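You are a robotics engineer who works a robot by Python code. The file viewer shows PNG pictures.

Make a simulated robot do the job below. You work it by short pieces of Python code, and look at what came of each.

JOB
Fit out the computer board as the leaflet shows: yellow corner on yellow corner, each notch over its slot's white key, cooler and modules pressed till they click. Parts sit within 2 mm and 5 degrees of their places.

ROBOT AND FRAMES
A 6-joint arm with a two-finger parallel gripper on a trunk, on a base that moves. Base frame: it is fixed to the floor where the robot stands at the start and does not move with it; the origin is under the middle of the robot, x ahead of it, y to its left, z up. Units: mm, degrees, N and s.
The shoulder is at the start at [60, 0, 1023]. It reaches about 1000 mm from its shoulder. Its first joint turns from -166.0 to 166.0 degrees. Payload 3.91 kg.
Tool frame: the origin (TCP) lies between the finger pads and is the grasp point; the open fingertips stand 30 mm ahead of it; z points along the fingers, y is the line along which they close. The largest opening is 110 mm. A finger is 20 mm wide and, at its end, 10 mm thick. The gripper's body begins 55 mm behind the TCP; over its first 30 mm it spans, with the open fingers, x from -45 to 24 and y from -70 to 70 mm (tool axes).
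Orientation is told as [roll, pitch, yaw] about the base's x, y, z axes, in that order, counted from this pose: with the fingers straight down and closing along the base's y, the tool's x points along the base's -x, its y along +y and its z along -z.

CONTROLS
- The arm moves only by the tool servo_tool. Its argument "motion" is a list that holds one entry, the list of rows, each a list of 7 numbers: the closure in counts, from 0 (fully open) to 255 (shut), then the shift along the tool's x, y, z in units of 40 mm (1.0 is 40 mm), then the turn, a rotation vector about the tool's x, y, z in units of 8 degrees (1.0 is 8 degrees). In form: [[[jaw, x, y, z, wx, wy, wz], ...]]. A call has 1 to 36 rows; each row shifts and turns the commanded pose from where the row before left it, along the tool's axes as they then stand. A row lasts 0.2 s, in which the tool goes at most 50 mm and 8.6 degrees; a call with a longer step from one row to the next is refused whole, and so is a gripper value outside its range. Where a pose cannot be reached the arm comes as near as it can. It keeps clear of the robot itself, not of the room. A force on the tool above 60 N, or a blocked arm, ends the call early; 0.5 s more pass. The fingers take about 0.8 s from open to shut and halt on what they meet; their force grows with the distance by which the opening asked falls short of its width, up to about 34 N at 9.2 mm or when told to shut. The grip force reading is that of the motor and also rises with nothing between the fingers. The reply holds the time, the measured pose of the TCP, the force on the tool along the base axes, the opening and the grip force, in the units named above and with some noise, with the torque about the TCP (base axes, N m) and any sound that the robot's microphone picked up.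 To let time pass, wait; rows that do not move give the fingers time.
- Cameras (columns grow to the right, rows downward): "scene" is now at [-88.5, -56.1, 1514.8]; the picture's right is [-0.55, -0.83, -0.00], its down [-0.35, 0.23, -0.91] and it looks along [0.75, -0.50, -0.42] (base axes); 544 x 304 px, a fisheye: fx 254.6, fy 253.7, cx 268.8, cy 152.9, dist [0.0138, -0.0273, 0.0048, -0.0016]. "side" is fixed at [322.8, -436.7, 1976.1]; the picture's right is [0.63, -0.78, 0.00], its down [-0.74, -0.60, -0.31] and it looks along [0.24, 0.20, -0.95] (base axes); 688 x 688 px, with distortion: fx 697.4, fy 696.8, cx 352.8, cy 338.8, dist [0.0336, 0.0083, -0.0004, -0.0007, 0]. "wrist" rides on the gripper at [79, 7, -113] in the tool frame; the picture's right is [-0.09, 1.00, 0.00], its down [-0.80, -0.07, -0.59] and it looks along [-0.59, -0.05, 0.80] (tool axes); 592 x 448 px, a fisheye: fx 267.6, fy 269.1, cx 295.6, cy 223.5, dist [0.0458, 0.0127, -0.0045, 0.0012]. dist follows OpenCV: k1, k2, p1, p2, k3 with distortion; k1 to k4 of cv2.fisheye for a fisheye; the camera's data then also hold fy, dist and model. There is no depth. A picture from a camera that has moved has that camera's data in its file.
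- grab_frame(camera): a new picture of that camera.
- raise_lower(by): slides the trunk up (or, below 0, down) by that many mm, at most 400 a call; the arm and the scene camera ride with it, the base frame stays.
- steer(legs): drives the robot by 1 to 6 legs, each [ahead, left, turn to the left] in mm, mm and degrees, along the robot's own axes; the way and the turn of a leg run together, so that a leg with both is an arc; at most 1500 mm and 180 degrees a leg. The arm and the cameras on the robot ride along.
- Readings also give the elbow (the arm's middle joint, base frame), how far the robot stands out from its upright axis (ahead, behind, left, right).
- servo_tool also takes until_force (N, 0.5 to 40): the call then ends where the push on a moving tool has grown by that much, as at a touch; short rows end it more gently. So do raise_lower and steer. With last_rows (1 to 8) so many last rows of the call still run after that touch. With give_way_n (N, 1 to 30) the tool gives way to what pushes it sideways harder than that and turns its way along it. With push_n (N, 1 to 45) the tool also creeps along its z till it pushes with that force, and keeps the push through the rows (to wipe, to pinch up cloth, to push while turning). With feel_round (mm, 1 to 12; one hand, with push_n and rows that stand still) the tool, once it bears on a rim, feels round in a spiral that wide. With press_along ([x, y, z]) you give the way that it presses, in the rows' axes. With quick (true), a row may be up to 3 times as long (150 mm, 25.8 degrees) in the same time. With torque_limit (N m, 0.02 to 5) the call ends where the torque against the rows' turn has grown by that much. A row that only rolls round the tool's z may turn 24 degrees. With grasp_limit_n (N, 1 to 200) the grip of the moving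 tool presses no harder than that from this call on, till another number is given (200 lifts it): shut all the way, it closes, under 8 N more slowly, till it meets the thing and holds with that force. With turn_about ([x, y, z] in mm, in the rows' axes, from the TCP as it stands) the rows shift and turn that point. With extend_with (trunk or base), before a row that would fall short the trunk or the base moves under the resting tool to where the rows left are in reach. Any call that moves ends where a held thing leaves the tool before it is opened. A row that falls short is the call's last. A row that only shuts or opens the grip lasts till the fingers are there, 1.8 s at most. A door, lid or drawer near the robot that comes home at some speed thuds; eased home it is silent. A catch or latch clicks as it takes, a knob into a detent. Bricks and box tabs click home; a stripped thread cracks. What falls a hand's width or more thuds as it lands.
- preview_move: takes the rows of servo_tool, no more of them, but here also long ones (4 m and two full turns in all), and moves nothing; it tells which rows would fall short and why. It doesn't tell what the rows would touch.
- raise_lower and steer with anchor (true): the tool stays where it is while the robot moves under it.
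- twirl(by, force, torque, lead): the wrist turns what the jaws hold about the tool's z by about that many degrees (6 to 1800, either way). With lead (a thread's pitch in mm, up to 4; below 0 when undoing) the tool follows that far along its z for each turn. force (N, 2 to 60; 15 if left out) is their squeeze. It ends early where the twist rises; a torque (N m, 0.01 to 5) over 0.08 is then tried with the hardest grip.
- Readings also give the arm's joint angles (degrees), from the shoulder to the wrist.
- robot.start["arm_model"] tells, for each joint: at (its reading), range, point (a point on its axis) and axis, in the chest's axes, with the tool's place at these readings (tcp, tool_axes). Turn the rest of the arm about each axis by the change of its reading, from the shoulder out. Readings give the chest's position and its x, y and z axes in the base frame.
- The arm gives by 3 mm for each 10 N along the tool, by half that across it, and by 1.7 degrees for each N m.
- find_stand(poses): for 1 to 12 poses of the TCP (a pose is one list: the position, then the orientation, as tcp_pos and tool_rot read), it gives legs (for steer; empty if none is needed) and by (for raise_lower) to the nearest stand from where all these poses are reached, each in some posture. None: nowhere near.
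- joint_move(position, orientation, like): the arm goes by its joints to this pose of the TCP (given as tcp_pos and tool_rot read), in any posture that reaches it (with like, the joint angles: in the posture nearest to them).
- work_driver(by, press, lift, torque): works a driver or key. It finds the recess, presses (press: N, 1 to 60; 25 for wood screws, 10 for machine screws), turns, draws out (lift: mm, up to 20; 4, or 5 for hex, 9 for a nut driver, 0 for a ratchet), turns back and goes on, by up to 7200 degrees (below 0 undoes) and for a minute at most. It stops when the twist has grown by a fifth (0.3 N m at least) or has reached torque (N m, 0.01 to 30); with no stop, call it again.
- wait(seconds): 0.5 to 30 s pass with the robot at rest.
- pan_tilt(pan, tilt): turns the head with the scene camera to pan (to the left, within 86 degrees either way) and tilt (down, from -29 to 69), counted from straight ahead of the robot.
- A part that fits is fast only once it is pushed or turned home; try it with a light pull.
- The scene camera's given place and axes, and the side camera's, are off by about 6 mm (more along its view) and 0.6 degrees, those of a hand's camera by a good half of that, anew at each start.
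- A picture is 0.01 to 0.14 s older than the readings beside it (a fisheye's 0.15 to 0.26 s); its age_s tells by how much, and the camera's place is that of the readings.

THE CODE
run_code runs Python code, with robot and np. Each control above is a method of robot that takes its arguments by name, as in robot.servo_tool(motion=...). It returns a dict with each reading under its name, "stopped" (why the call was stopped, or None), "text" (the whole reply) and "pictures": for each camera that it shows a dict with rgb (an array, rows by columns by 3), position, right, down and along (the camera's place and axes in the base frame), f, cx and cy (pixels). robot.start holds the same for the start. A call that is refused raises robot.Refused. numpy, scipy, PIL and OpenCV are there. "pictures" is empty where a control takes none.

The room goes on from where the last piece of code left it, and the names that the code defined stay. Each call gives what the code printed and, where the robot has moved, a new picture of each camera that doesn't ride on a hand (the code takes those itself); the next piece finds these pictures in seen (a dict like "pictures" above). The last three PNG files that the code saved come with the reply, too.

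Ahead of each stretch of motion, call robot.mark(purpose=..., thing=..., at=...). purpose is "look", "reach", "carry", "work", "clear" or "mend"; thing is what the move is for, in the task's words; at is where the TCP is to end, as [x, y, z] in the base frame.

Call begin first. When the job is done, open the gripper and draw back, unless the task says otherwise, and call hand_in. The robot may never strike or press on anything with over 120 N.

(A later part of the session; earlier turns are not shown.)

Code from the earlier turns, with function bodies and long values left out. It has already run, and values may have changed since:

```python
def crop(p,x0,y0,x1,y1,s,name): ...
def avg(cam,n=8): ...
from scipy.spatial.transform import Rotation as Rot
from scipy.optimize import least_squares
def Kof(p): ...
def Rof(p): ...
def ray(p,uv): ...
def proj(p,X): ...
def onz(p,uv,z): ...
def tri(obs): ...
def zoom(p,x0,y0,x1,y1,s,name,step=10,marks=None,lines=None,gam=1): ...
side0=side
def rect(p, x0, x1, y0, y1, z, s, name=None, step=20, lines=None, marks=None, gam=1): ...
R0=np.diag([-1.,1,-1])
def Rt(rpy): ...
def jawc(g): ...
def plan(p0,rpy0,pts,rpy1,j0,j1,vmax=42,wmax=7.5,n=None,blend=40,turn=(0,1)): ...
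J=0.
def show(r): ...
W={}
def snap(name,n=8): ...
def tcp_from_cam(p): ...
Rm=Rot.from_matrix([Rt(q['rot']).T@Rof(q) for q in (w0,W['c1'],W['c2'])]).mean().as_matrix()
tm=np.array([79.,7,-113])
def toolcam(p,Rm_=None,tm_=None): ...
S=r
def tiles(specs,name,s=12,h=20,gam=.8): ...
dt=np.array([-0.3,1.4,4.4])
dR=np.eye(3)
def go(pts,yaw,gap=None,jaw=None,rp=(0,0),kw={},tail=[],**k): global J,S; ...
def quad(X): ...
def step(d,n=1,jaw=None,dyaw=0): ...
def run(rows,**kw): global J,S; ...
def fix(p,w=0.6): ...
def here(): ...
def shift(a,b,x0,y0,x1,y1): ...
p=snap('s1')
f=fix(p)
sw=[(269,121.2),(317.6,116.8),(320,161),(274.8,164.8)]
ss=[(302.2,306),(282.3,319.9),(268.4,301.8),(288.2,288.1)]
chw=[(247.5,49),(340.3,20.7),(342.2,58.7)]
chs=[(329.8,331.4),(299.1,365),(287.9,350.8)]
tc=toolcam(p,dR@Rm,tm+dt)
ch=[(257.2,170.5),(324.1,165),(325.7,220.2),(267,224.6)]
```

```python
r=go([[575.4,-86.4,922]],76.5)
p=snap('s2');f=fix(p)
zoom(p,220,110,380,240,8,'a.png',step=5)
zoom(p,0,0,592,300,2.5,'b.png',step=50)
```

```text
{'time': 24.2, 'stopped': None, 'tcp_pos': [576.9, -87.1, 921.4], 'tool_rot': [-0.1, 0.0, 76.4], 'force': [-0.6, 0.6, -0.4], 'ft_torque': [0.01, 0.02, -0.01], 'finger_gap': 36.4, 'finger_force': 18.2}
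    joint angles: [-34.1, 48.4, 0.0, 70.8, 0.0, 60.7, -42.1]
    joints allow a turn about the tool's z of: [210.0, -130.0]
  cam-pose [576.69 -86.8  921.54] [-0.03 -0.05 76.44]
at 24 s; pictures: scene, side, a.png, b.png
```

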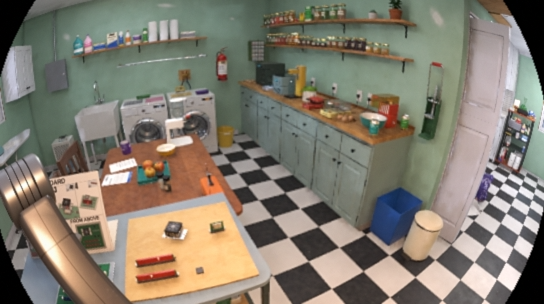

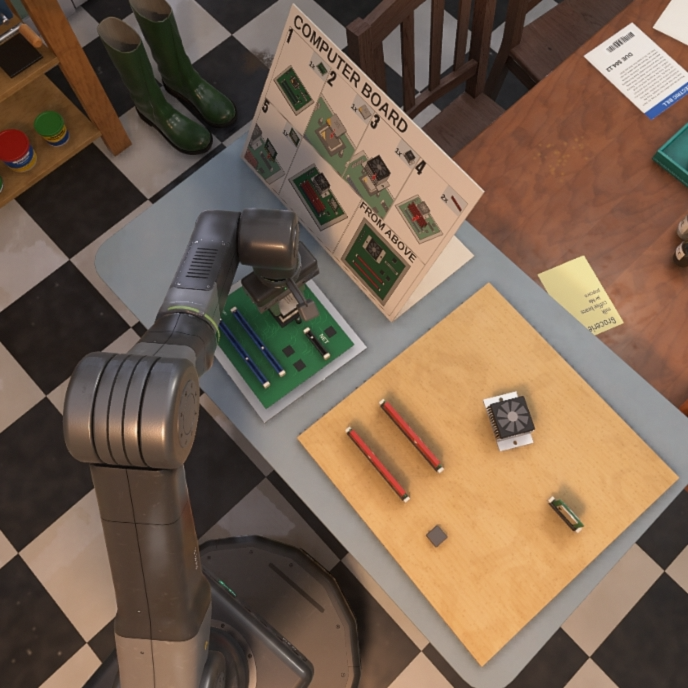

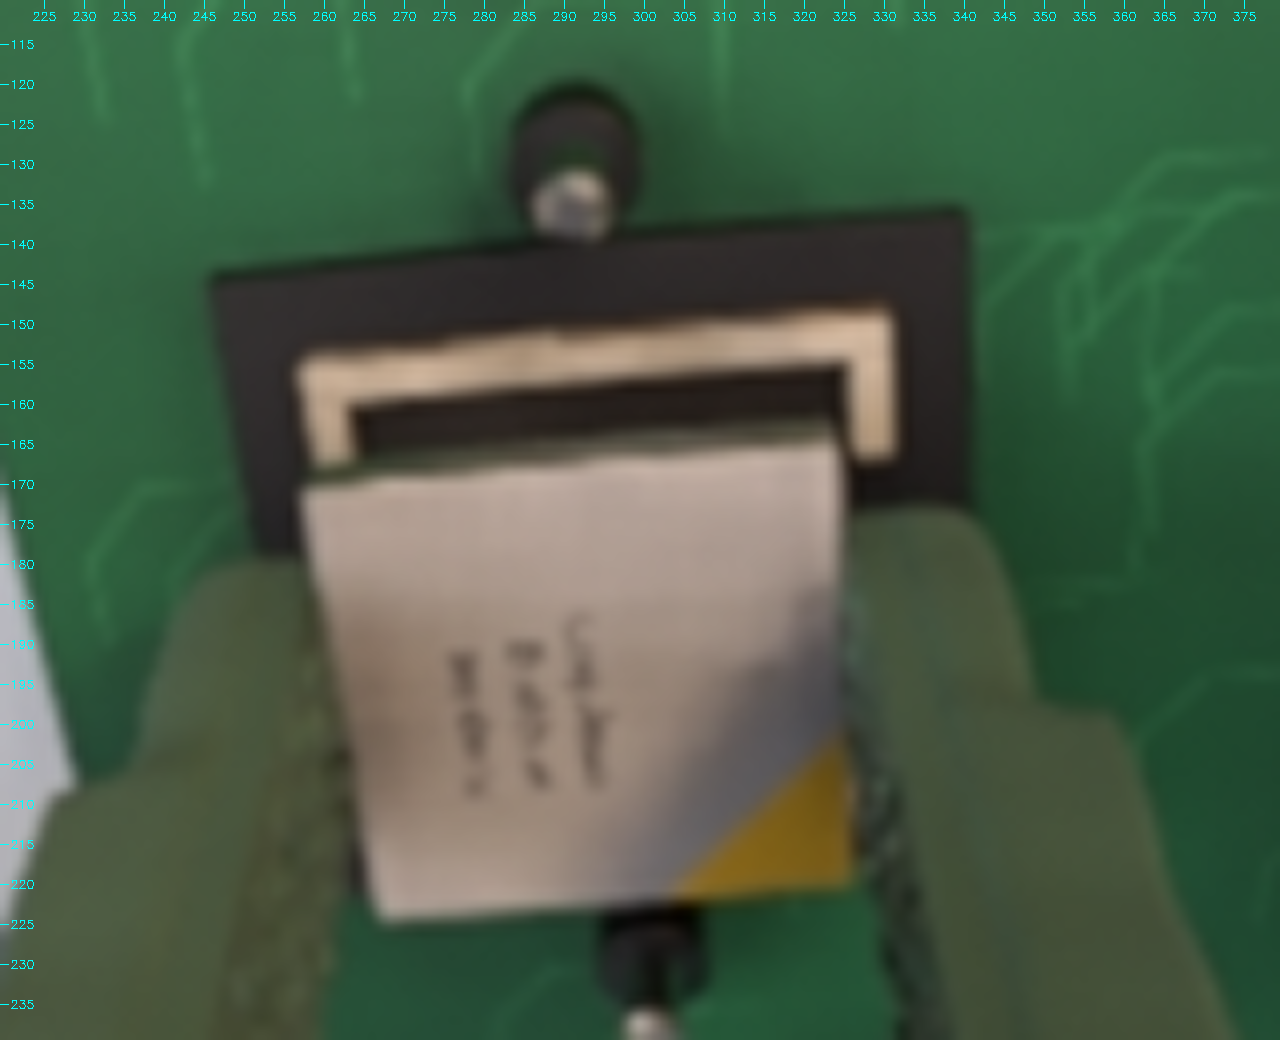

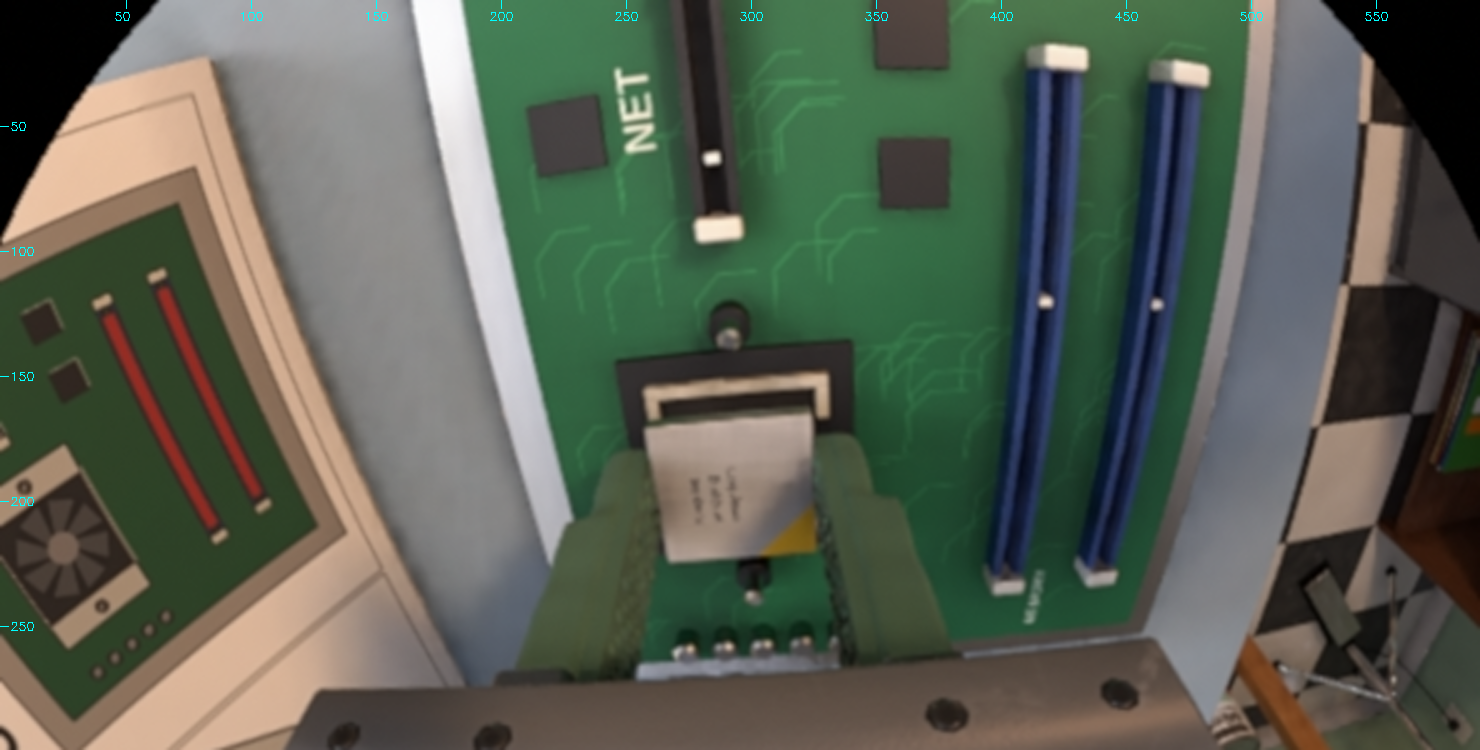

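```python
from scipy import ndimage as ndi
def blob(p,uv,r,ch=0,sign=1,frac=.5):
    u,v=uv
    for _ in range(3):
        s=4;g=np.arange(-r,r+.01,1/s);U,V=np.meshgrid(u+g,v+g)
        im=p['rgb'].astype(float); im=im[...,ch] if isinstance(ch,int) else im@np.array(ch,float)
        a=sign*ndi.map_coordinates(im,[V,U],order=3,mode='nearest')
        c=len(g)//2;hi=np.median(a[c-3:c+4,c-3:c+4]);lo=np.median(np.r_[a[0],a[-1],a[:,0],a[:,-1]])
        lab,_n=ndi.label(a>lo+frac*(hi-lo));m=lab==lab[c,c];u,v=U[m].mean(),V[m].mean()
    return (u,v)
def edge(p,a,b,w=2.0,ch=None,trim=.15,sign=0):
    a=np.array(a,float);b=np.array(b,float);d=b-a;L=np.linalg.norm(d);d/=L;n=np.array([-d[1],d[0]])
    im=p['rgb'].astype(float);im=im.mean(2) if ch is None else (im[...,ch] if isinstance(ch,int) else im@np.array(ch,float))
    ts=np.linspace(trim*L,(1-trim)*L,max(4,int(L)));ss=np.arange(-w,w+.01,.1)
    P=a+ts[:,None,None]*d+ss[None,:,None]*n
    A=ndi.map_coordinates(im,[P[...,1],P[...,0]],order=3,mode='nearest');G=np.gradient(A,axis=1)
    sg=sign or np.sign(G.sum());G=G*sg;G=np.clip(G-.5*G.max(1,keepdims=True),0,None)+1e-9
    o=(G*ss).sum(1)/G.sum(1)
    return a+ts[:,None]*d+o[:,None]*n
def line(P):
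    c=P.mean(0);u,s,vt=np.linalg.svd(P-c);n=vt[1];return np.r_[n,-n@c]
def isect(l1,l2):
    x=np.cross(l1,l2);return x[:2]/x[2]
def corner(p,c,a,b,L=10,**k):
    c=np.array(c,float);out=[]
    for e in (a,b):
        d=np.array(e,float)-c;n=np.linalg.norm(d);out.append(line(edge(p,c,c+d/n*min(L,n),trim=.2,**k)))
    return isect(*out)
s1,s2=W['s1'],W['s2']
O={'s1':{},'s2':{}}
O['s1']['bNL']=corner(s1,(259.1,111.4),(290,108.4),(266.5,165),L=22,ch=1);O['s1']['bNR']=corner(s1,(326.4,105.7),(296,107.7),(328.7,167),L=22,ch=1)
O['s2']['bNL']=corner(s2,(245.6,143.5),(282,139.7),(251,178),L=30,ch=1);O['s2']['bNR']=corner(s2,(340.7,135.3),(300,138.3),(341.2,172),L=30,ch=1)
def wallc(p,co,ci,d1,d2,L):
    o=corner(p,co,np.add(co,d1),np.add(co,d2),L=L+3,ch=0,w=1.5);i=corner(p,ci,np.add(ci,d1),np.add(ci,d2),L=L,ch=0,w=1.5);print(o,i);return (o+i)/2
O['s1']['wNL']=wallc(s1,(266.6,119.2),(271.6,123.3),(50,-5),(7,50),9)
O['s1']['wNR']=wallc(s1,(319.8,114.3),(315.4,119.3),(-50,3.5),(2,50),9)
O['s1']['wFR']=wallc(s1,(322,162.5),(317.8,159.5),(-50,3.5),(-2,-50),8)
O['s1']['wFL']=wallc(s1,(273.2,166.7),(276.6,162.8),(50,-4.5),(-7,-50),8)
O['s2']['wNL']=wallc(s2,(256.7,154.6),(262.8,160.3),(50,-5),(8,50),8)
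O['s2']['wNR']=wallc(s2,(330.8,148.4),(325.4,154.8),(-50,3.5),(2,50),11)
for k,a,b,r,ch,sg in [('kN',(287,55),(284.3,62.8),5,0,1),('kA',(380.8,93.4),(417.7,120),5,0,1),('kB',(415,93.8),(462.3,121.2),5,0,1),('ch1',(247.5,49),(226.5,54),15,(1,-1,0),1),('ch2',(342.2,58.7),(365,68.7),15,(1,-1,0),1),
   ('N+',(288.8,73.8),(287,91),10,0,1),('A-',(382.5,25.6),(425,22),10,0,1),('B-',(419.5,27.7),(474,29),11,0,1),('pg-',(291,103.5),(291,135),6,0,1)]:
    O['s1'][k]=blob(s1,a,r,ch,sg,.7 if k in('A-','B-') else .5);O['s2'][k]=blob(s2,b,int(r*1.4),ch,sg,.7 if k in('A-','B-') else .5)
def posed(p,x):
    f=fix(p);R=Rot.from_rotvec(x[3:],degrees=True).as_matrix()@f['R'];t=f['t']+x[:3]
    f['position']=t+R@(tm+dt);f['right'],f['down'],f['along']=(R@dR@Rm).T;f['t']=t;f['R']=R;f['rpy']=Rot.from_matrix(R@R0.T).as_euler('xyz',degrees=True);return f
def BA(O,sp=.5,sr=.12):
    V=list(O);K=sorted({k for v in V for k in O[v] if sum(k in O[u] for u in V)>1})
    X0=np.array([tri([(fix(W[v]),O[v][k]) for v in V if k in O[v]])[0] for k in K])
    def res(x):
        r=[];X=x[6*len(V):].reshape(-1,3)
        for i,v in enumerate(V):
            xx=x[6*i:6*i+6];f=posed(W[v],xx);ks=[k for k in K if k in O[v]]
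            r+=list(((proj(f,[X[K.index(k)] for k in ks])-np.array([O[v][k] for k in ks]))/.25).ravel())+list(xx[:3]/sp)+list(xx[3:]/sr)
        return np.array(r)
    s=least_squares(res,np.r_[np.zeros(6*len(V)),X0.ravel()],loss='soft_l1');x=s.x
    print('rms',np.sqrt(np.mean(s.fun**2)),abs(s.fun).max());print(x[:6*len(V)].reshape(-1,6))
    return {v:posed(W[v],x[6*i:6*i+6]) for i,v in enumerate(V)},dict(zip(K,x[6*len(V):].reshape(-1,3)))
F,P=BA(O)
for k in P: print(k,P[k])
zw=(P['wNL'][2]+P['wNR'][2])/2
X=onz(F['s1'],[O['s1'][k] for k in('wNL','wNR','wFR','wFL')],zw);quad(X)
print(F['s2']['t'],F['s2']['rpy'],F['s2']['R'].T@(X.mean(0)-F['s2']['t']))
```

```text
[266.96 119.48] [271.54 123.06]
[319.8  114.69] [315.86 119.18]
[321.93 162.16] [318.38 159.77]
[273.54 166.18] [276.24 163.29]
[256.62 154.44] [262.73 160.25]
[330.91 148.87] [325.46 154.57]
rms 0.428376790403502 3.1107738912742207
[[-0.13  0.14 -0.    0.01 -0.   -0.03]
 [ 0.13 -0.14  0.   -0.    0.01  0.03]]
A- [ 481.2  -158.87  885.13]
B- [ 451.3  -151.76  884.87]
N+ [ 561.6  -142.24  884.9 ]
bNL [ 596.52 -120.37  876.52]
bNR [ 540.42 -106.8   876.2 ]
ch1 [ 586.03 -172.33  875.25]
ch2 [ 516.98 -140.48  874.83]
kA [ 494.11 -105.63  882.04]
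kB [464.12 -98.28 881.7 ]
kN [ 558.04 -156.56  883.43]
pg- [ 566.72 -120.68  892.37]
wNL [ 590.52 -110.01  880.08]
wNR [ 550.53 -100.43  880.32]
c [575.26 -85.46 880.2 ] sides [40.62 41.13 40.61 41.29] ang [76.17 76.5  76.39 76.51]
[576.82 -86.94 921.55] [-0.02 -0.04 76.47] [-1.04  1.88 41.35]
at 24 s; pictures: none, as the robot has not moved
```

```python
print('stub end',onz(tc,[(328.8,166.9)],41.35))
print('stubs',(onz(F['s1'],[(270.3,133),(318.2,128.3),(274,154.7),(319.7,150.7)],zw)-X.mean(0))@F['s2']['R'])
def trow(d,n=1,jaw=None,w=(0,0,0)): return [[float(J if jaw is None else jaw)]+[float(x)/40/n for x in d]+[float(x)/8/n for x in w] for _ in range(n)]
r=run(trow([0.1,2.0,8.5],3))
p=snap('s3');zoom(p,240,125,355,235,11,'a.png',step=5)
```

```text
stub end [[ 9.28 22.47 41.35]]
stubs [[  9.84 -20.94   0.  ]
 [ 10.31  20.39  -0.02]
 [-10.52 -20.27   0.02]
 [-10.36  20.64  -0.  ]]
{'time': 25.0, 'stopped': None, 'tcp_pos': [573.3, -87.0, 913.6], 'tool_rot': [-0.1, 0.0, 76.4], 'force': [1.4, 0.0, -0.6], 'ft_torque': [-0.03, 0.01, -0.02], 'finger_gap': 36.4, 'finger_force': 18.1}
    joint angles: [-34.2, 48.7, 0.0, 71.5, 0.0, 59.6, -41.9]
    joints allow a turn about the tool's z of: [210.0, -130.0]
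  cam-pose [573.07 -86.84 913.68] [-0.03 -0.03 76.48]
at 25 s; pictures: scene, side, a.png
```

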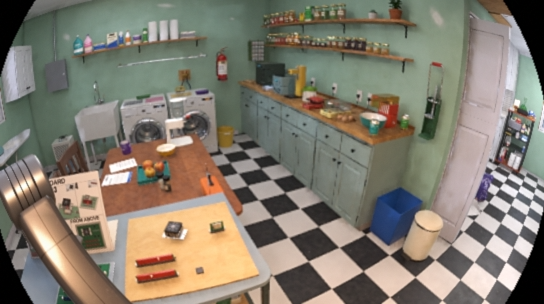

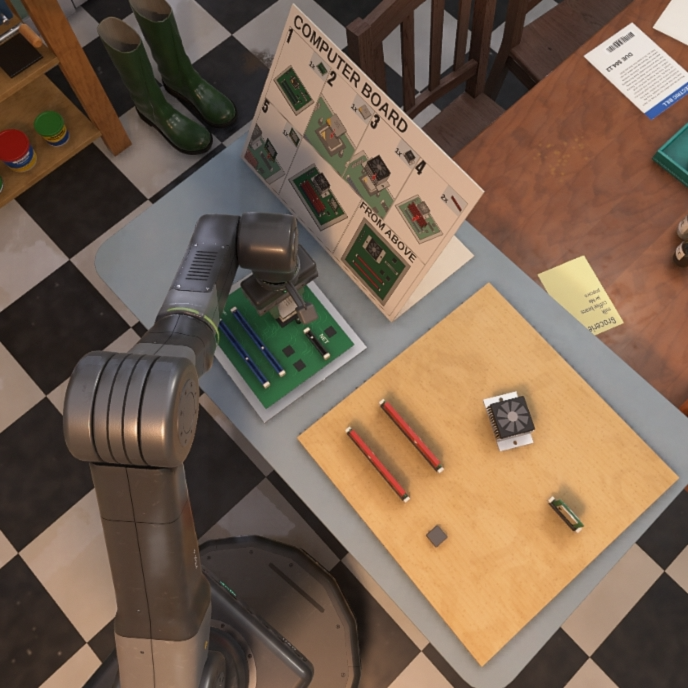

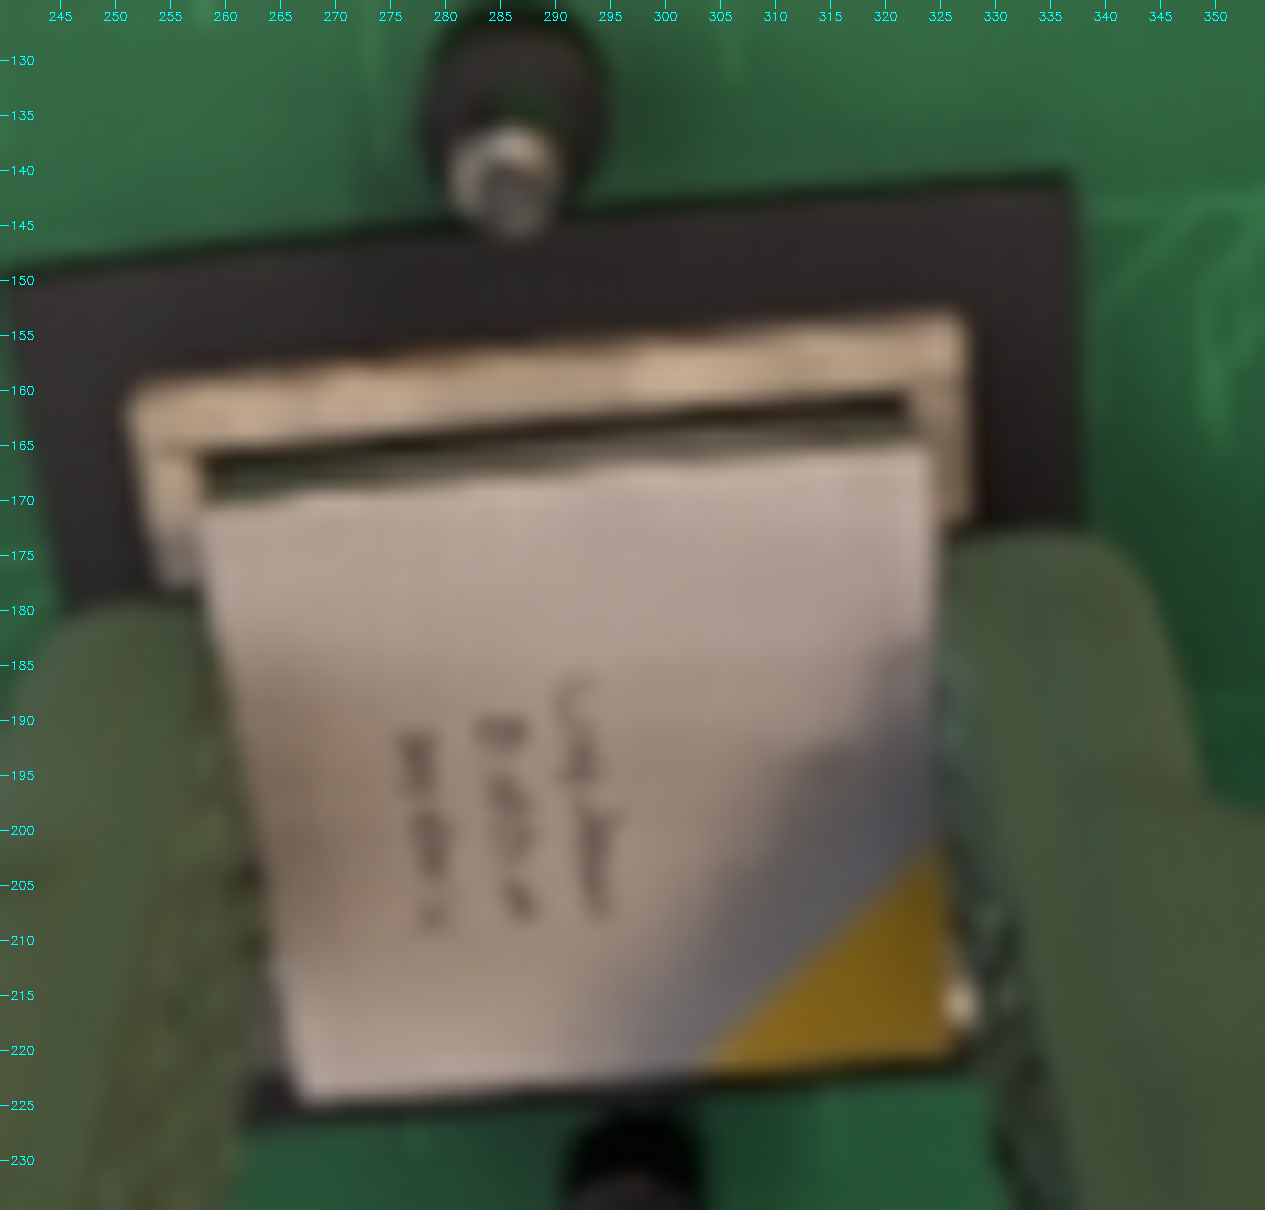

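```python
SOCK=X.mean(0)
FT={'kN':(7,0,1,.5),'kA':(7,0,1,.5),'kB':(7,0,1,.5),'ch1':(22,(1,-1,0),1,.5),'ch2':(22,(1,-1,0),1,.5),'N+':(14,0,1,.5),'A-':(15,0,1,.7),'B-':(15,0,1,.7),'pg-':(8,0,1,.5)}
def detect(p,keys):
    f=fix(p);o={}
    for k in keys:
        uv=proj(f,P[k])[0];o[k]=blob(p,uv,*FT[k])
    return o
def locate(p,o,sp=.7,sr=.15,v=True):
    ks=list(o)
    def res(x): return np.r_[((proj(posed(p,x),[P[k] for k in ks])-np.array([o[k] for k in ks]))/.25).ravel(),x[:3]/sp,x[3:]/sr]
    s=least_squares(res,np.zeros(6),loss='soft_l1');f=posed(p,s.x)
    if v: print('corr',s.x,'res',dict(zip(ks,np.round(np.linalg.norm(s.fun[:-6].reshape(-1,2),axis=1)*.25,2).tolist())),'\npose',f['t'],f['rpy'])
    return f
o=detect(p,['kN','kA','kB','ch1','ch2','N+'])
o['wNL']=wallc(p,(251,159.7),(257.7,166),(50,-5),(8,50),8);o['bNR']=corner(p,(337.3,140),(300,142.7),(338.3,172),L=30,ch=1)
O['s3']=o;f=locate(p,o)
print(f['R'].T@(SOCK-f['t']))
print(onz(tc,[(251,159.7),(327.3,153),(257.7,166),(321.8,160)],f['t'][2]-880.2))
print(onz(tc,ch,26.6))
```

```text
[250.81 159.93] [256.55 165.31]
corr [ 0.81 -0.26  2.15 -0.01  0.02  0.02] res {'kN': 0.02, 'kA': 0.15, 'kB': 0.13, 'ch1': 0.19, 'ch2': 0.09, 'N+': 0.19, 'wNL': 0.53, 'bNR': 0.22} 
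pose [573.88 -87.1  915.83] [-0.02 -0.01 76.49]
[-1.9  -0.94 35.64]
[[ 20.68 -22.97  35.63]
 [ 20.75  21.33  35.63]
 [ 16.27 -19.68  35.63]
 [ 16.63  17.99  35.63]]
Traceback (most recent call last):
  File "code26", line 20, in <module>
    print(onz(tc,ch,26.6))
          ~~~^^^^^^^^^^^^
  File "code2", line 27, in onz
    d=ray(p,uv); o=np.array(p['position']); return o+d*((z-o[2])/d[:,2])[:,None]
  File "code2", line 9, in ray
    uv=np.array(uv,float).reshape(-1,1,2)
ValueError: cannot reshape array of size 1 into shape (1,2)
at 25 s; pictures: none, as the robot has not moved
```

```python
chh=[(257.2,170.5),(324.1,165),(325.7,220.2),(267,224.6)]
def settle():
    global S
    S=robot.wait(seconds=.5);return S
def loc3(p):
    o=detect(p,['kN','kA','kB','ch1','ch2','N+']);f=locate(p,o,v=False)
    o['bNR']=corner(p,proj(f,P['bNR'])[0],proj(f,P['bNL'])[0]+[0,-1],proj(f,P['bNR']+[7,29,0])[0],L=30,ch=1)
    o['bNL']=corner(p,proj(f,P['bNL'])[0],proj(f,P['bNR'])[0]+[0,-1],proj(f,P['bNL']+[7,29,0])[0],L=28,ch=1)
    f=locate(p,o);print('sock in tool',f['R'].T@(SOCK-f['t']));return f,o
p=snap('s3b');f,o=loc3(p)
settle();print(S['tcp_pos'])
p=snap('s3c');f,o=loc3(p)
print(onz(tc,chh,26.6))
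zoom(p,240,125,355,235,11,'a.png',step=5)
```

```text
corr [ 0.87 -0.27  2.04 -0.02  0.08  0.  ] res {'kN': 0.02, 'kA': 0.13, 'kB': 0.13, 'ch1': 0.13, 'ch2': 0.1, 'N+': 0.19, 'bNR': 0.22, 'bNL': 0.25} 
pose [573.94 -87.11 915.72] [ 0.04  0.01 76.48]
sock in tool [-1.92 -0.92 35.52]
[573.4, -87.0, 913.8]
corr [ 0.39 -0.39  0.42 -0.    0.03  0.01] res {'kN': 0.1, 'kA': 0.18, 'kB': 0.04, 'ch1': 0.11, 'ch2': 0.06, 'N+': 0.24, 'bNR': 0.69, 'bNL': 0.25} 
pose [573.53 -87.23 914.3 ] [-0.   -0.02 76.49]
sock in tool [-2.11 -1.26 34.1 ]
[[ 17.5  -18.64  26.6 ]
 [ 17.45  18.53  26.6 ]
 [-19.84  18.35  26.6 ]
 [-19.97 -18.69  26.6 ]]
at 26 s; pictures: scene, side, a.png
```

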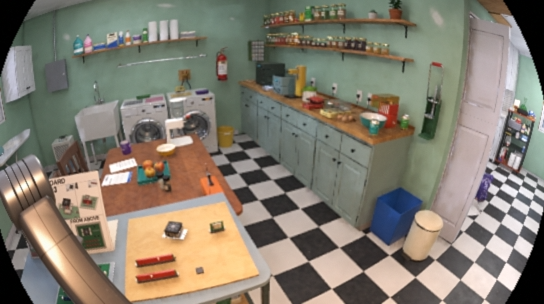

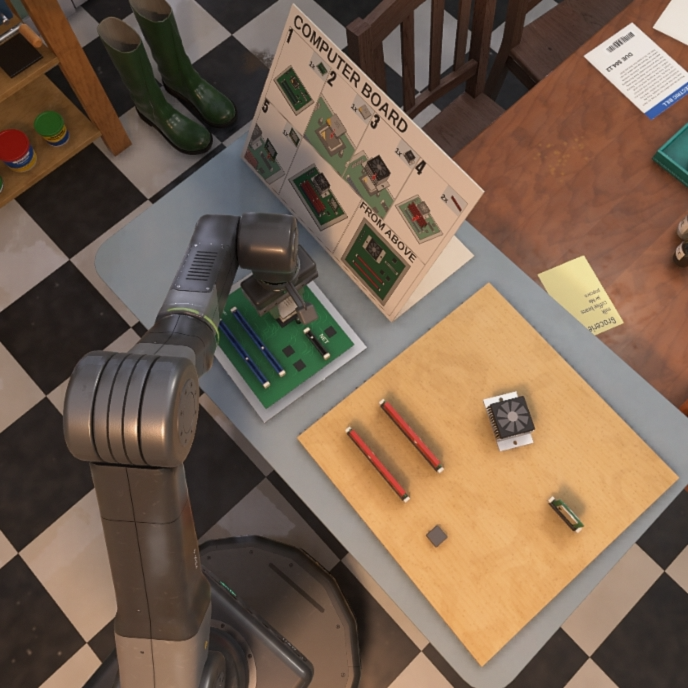

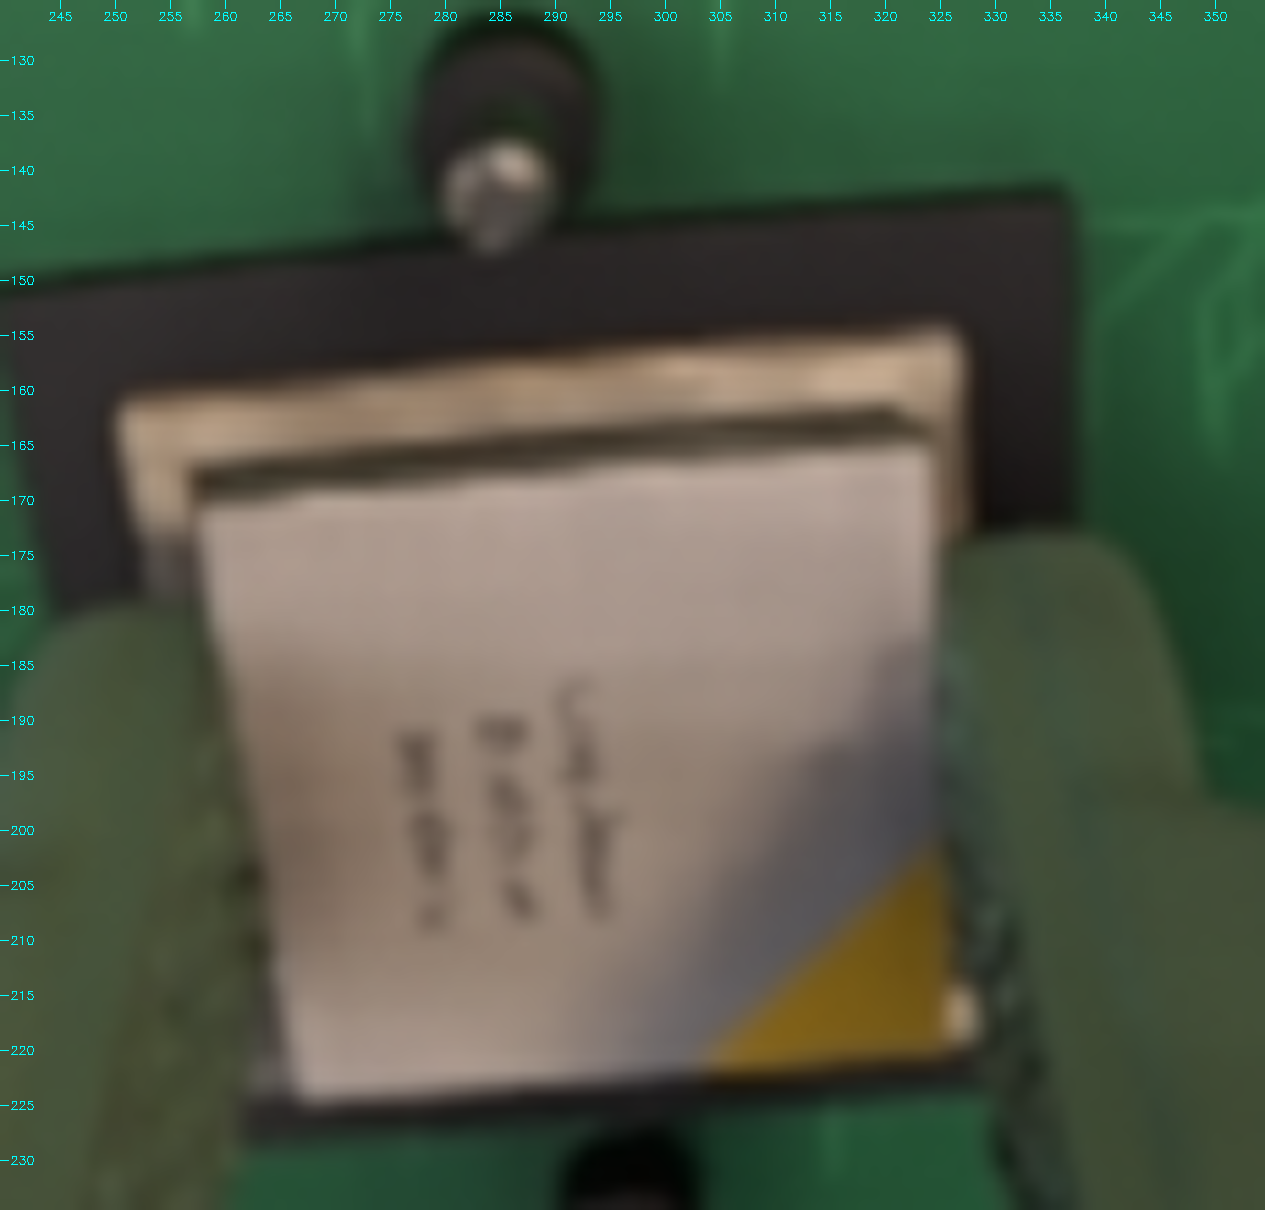

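```python
O['s3c']=o
r=run(trow([-0.8,-1.1,1.0],2)+trow([0,0,9],9),until_force=3)
settle();print(S['tcp_pos'],S['force'])
p=snap('s4');f,o=loc3(p);O['s4']=o
zoom(p,240,125,355,235,11,'a.png',step=5)
```

```text
{'time': 27.3, 'stopped': "stopped in row 6: the force on the tool changed by as much as was asked; the commanded pose now lies on the row's line, as far along as the tool got", 'tcp_pos': [577.0, -86.7, 910.8], 'tool_rot': [-0.1, 0.0, 76.4], 'force': [1.0, -0.3, 0.0], 'ft_torque': [-0.01, -0.01, -0.02], 'finger_gap': 36.4, 'finger_force': 18.4}
    joint angles: [-34.2, 49.2, 0.0, 71.2, 0.0, 59.5, -42.0]
    joints allow a turn about the tool's z of: [210.0, -130.0]
    stopped in row 6: the force on the tool changed by as much as was asked; the commanded pose now lies on the row's line, as far along as the tool got
  cam-pose [576.35 -85.91 910.56] [-0.03 -0.06 76.5 ]
[577.0, -86.7, 910.8] [0.5, -0.3, 1.1]
corr [-0.81 -0.55  0.19  0.    0.04 -0.  ] res {'kN': 0.14, 'kA': 0.16, 'kB': 0.12, 'ch1': 0.14, 'ch2': 0.15, 'N+': 0.1, 'bNR': 0.14, 'bNL': 0.4} 
pose [575.5  -86.51 910.75] [ 0.01 -0.05 76.5 ]
sock in tool [-0.93  0.48 30.55]
at 28 s; pictures: scene, side, a.png
```

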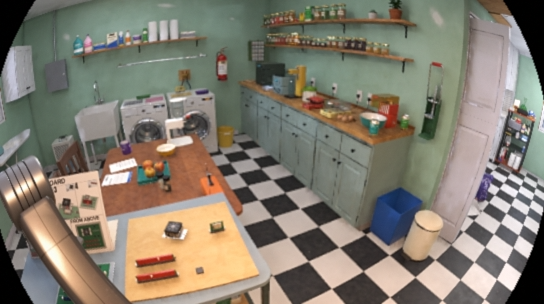

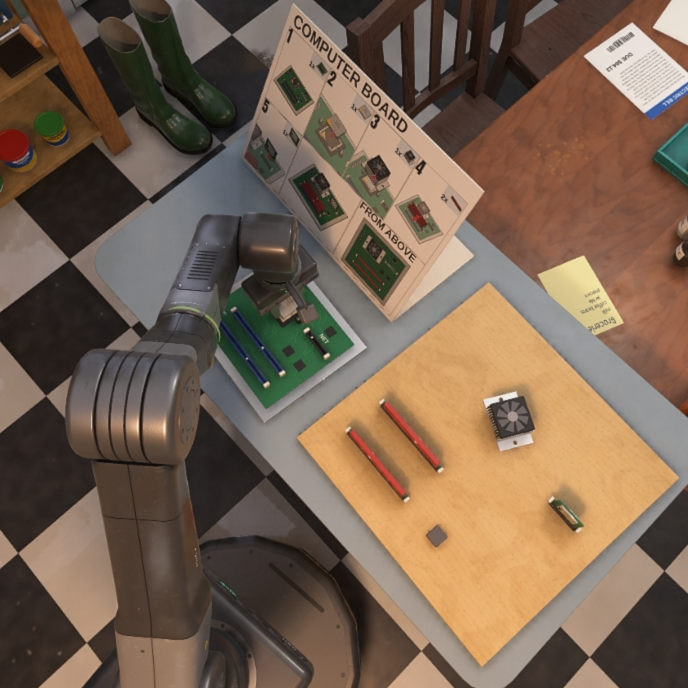

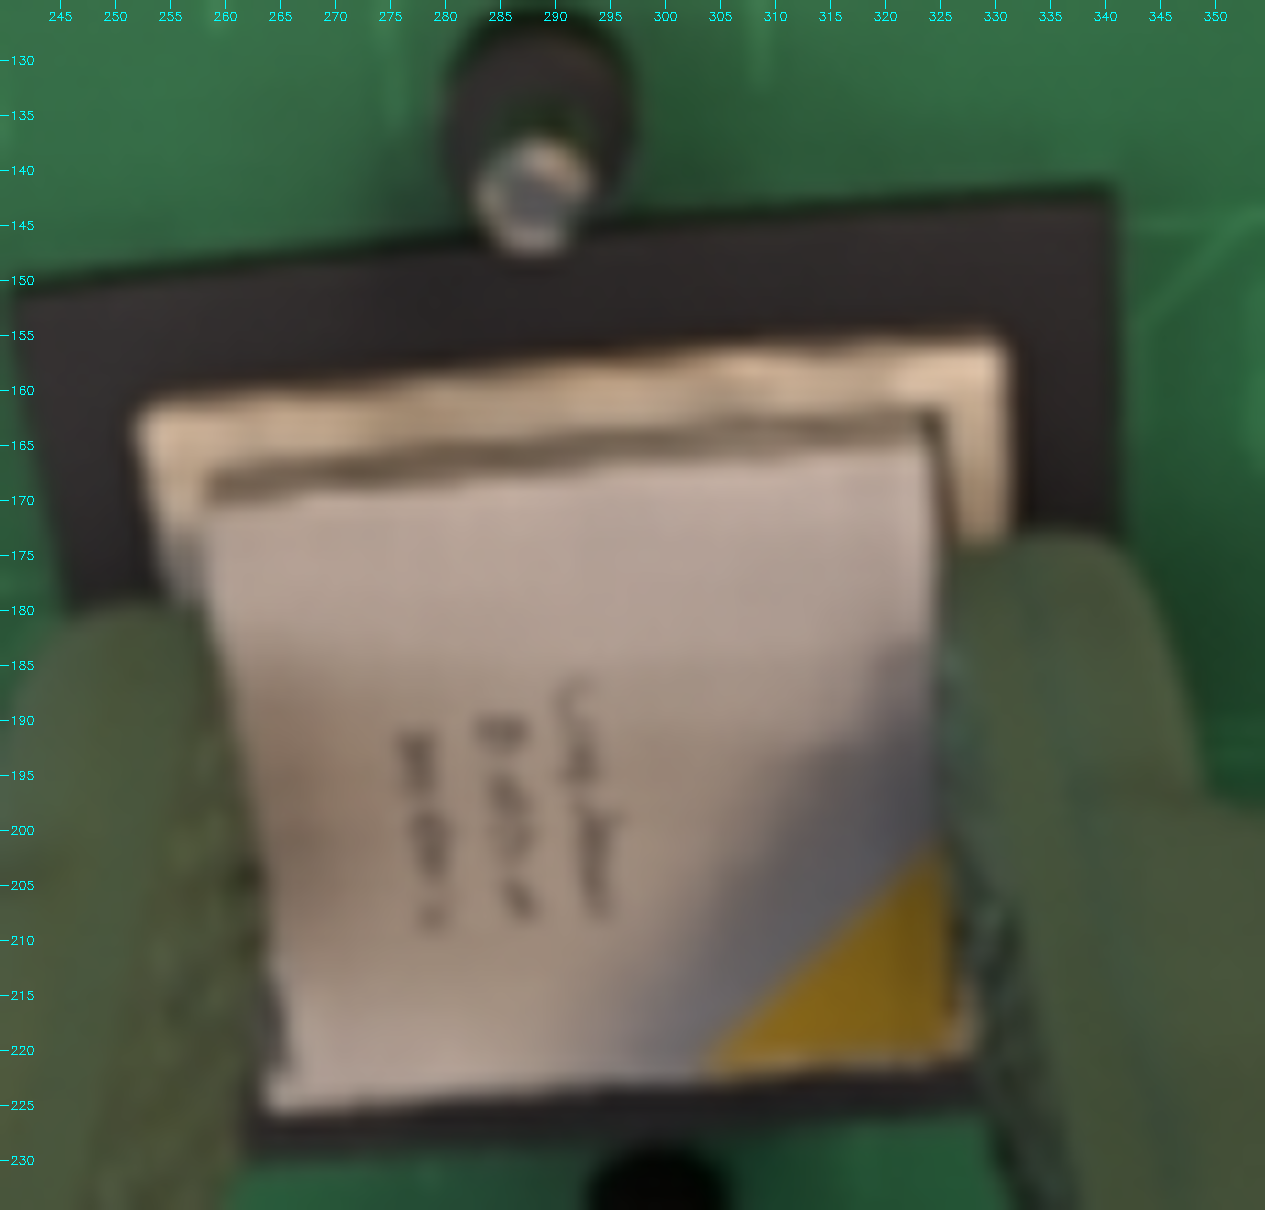

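```python
r=run(trow([0.2,0.8,0],4)+trow([0,0,0],4),push_n=3)
settle();print(S['tcp_pos'],S['force'],S['ft_torque'])
p=snap('s5');f,o=loc3(p);O['s5']=o
zoom(p,240,125,355,235,11,'a.png',step=5)
```

```text
{'time': 29.6, 'stopped': None, 'tcp_pos': [574.3, -86.5, 909.5], 'tool_rot': [-0.1, 0.0, 76.4], 'force': [1.3, 0.3, 1.8], 'ft_torque': [0.0, 0.01, 0.0], 'finger_gap': 36.4, 'finger_force': 18.1}
    mean force: [1.09, -0.02, 2.37]
    joint angles: [-34.3, 49.1, 0.0, 71.4, 0.0, 59.4, -41.9]
    joints allow a turn about the tool's z of: [210.0, -130.0]
  cam-pose [574.13 -86.69 910.11] [-0.04 -0.01 76.5 ]
[574.3, -86.5, 909.5] [1.8, 0.0, 1.4] [0.01, 0.05, 0.0]
corr [0.16 0.23 0.53 0.   0.   0.  ] res {'kN': 0.13, 'kA': 0.08, 'kB': 0.1, 'ch1': 0.12, 'ch2': 0.03, 'N+': 0.28, 'bNR': 0.21, 'bNL': 0.28} 
pose [574.28 -86.46 910.65] [-0.04 -0.01 76.5 ]
sock in tool [-1.19 -0.7  30.45]
at 30 s; pictures: scene, side, a.png
```

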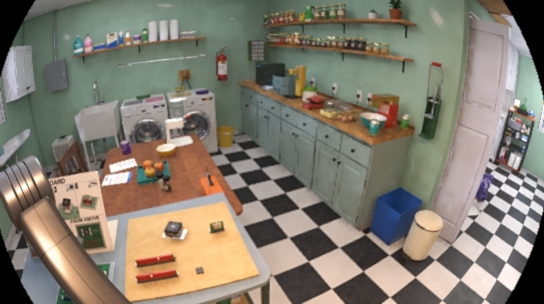

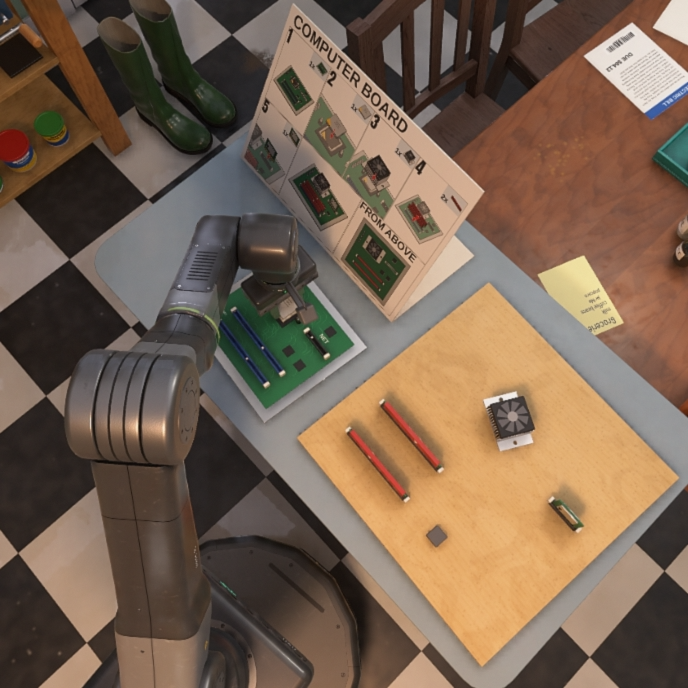

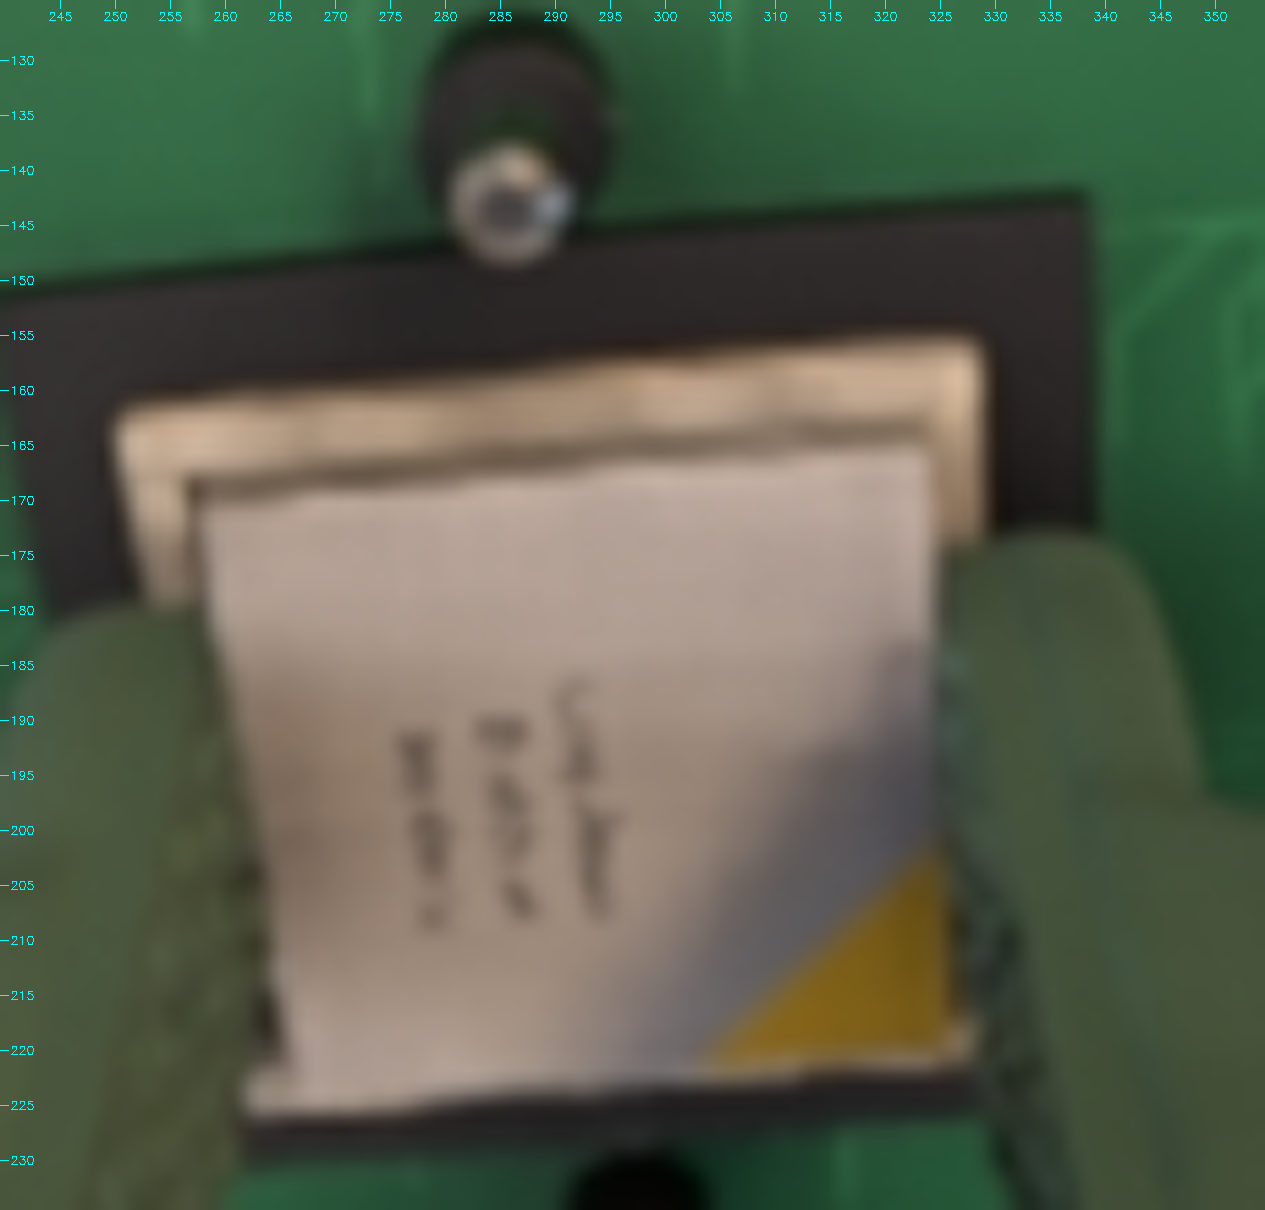

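```python
r=run(trow([-0.3,-0.45,0],2)+trow([-0.7,0,0],4)+trow([0,0,0],4),push_n=3)
settle();print(S['tcp_pos'],S['force'],S['ft_torque'])
p=snap('s6');f,o=loc3(p);O['s6']=o
zoom(p,240,125,355,235,11,'a.png',step=5)
```

```text
{'time': 32.2, 'stopped': None, 'tcp_pos': [574.1, -85.4, 909.5], 'tool_rot': [-0.1, 0.1, 76.4], 'force': [-1.5, 0.0, 3.8], 'ft_torque': [-0.1, 0.08, 0.0], 'finger_gap': 36.4, 'finger_force': 17.9}
    mean force: [-0.59, -0.43, 3.23]
    joint angles: [-34.3, 49.3, 0.0, 71.1, 0.0, 59.6, -41.8]
    joints allow a turn about the tool's z of: [210.0, -130.0]
  cam-pose [573.96 -84.79 910.18] [-0.04  0.09 76.49]
[574.2, -85.3, 909.5] [-1.6, -0.5, 4.4] [-0.07, 0.05, -0.01]
corr [ 1.22 -0.86  0.55 -0.    0.01 -0.01] res {'kN': 0.2, 'kA': 0.09, 'kB': 0.06, 'ch1': 0.17, 'ch2': 0.16, 'N+': 0.31, 'bNR': 0.32, 'bNL': 0.05} 
pose [575.23 -85.54 910.69] [-0.03  0.09 76.48]
sock in tool [-0.13  0.01 30.49]
at 33 s; pictures: scene, side, a.png
```

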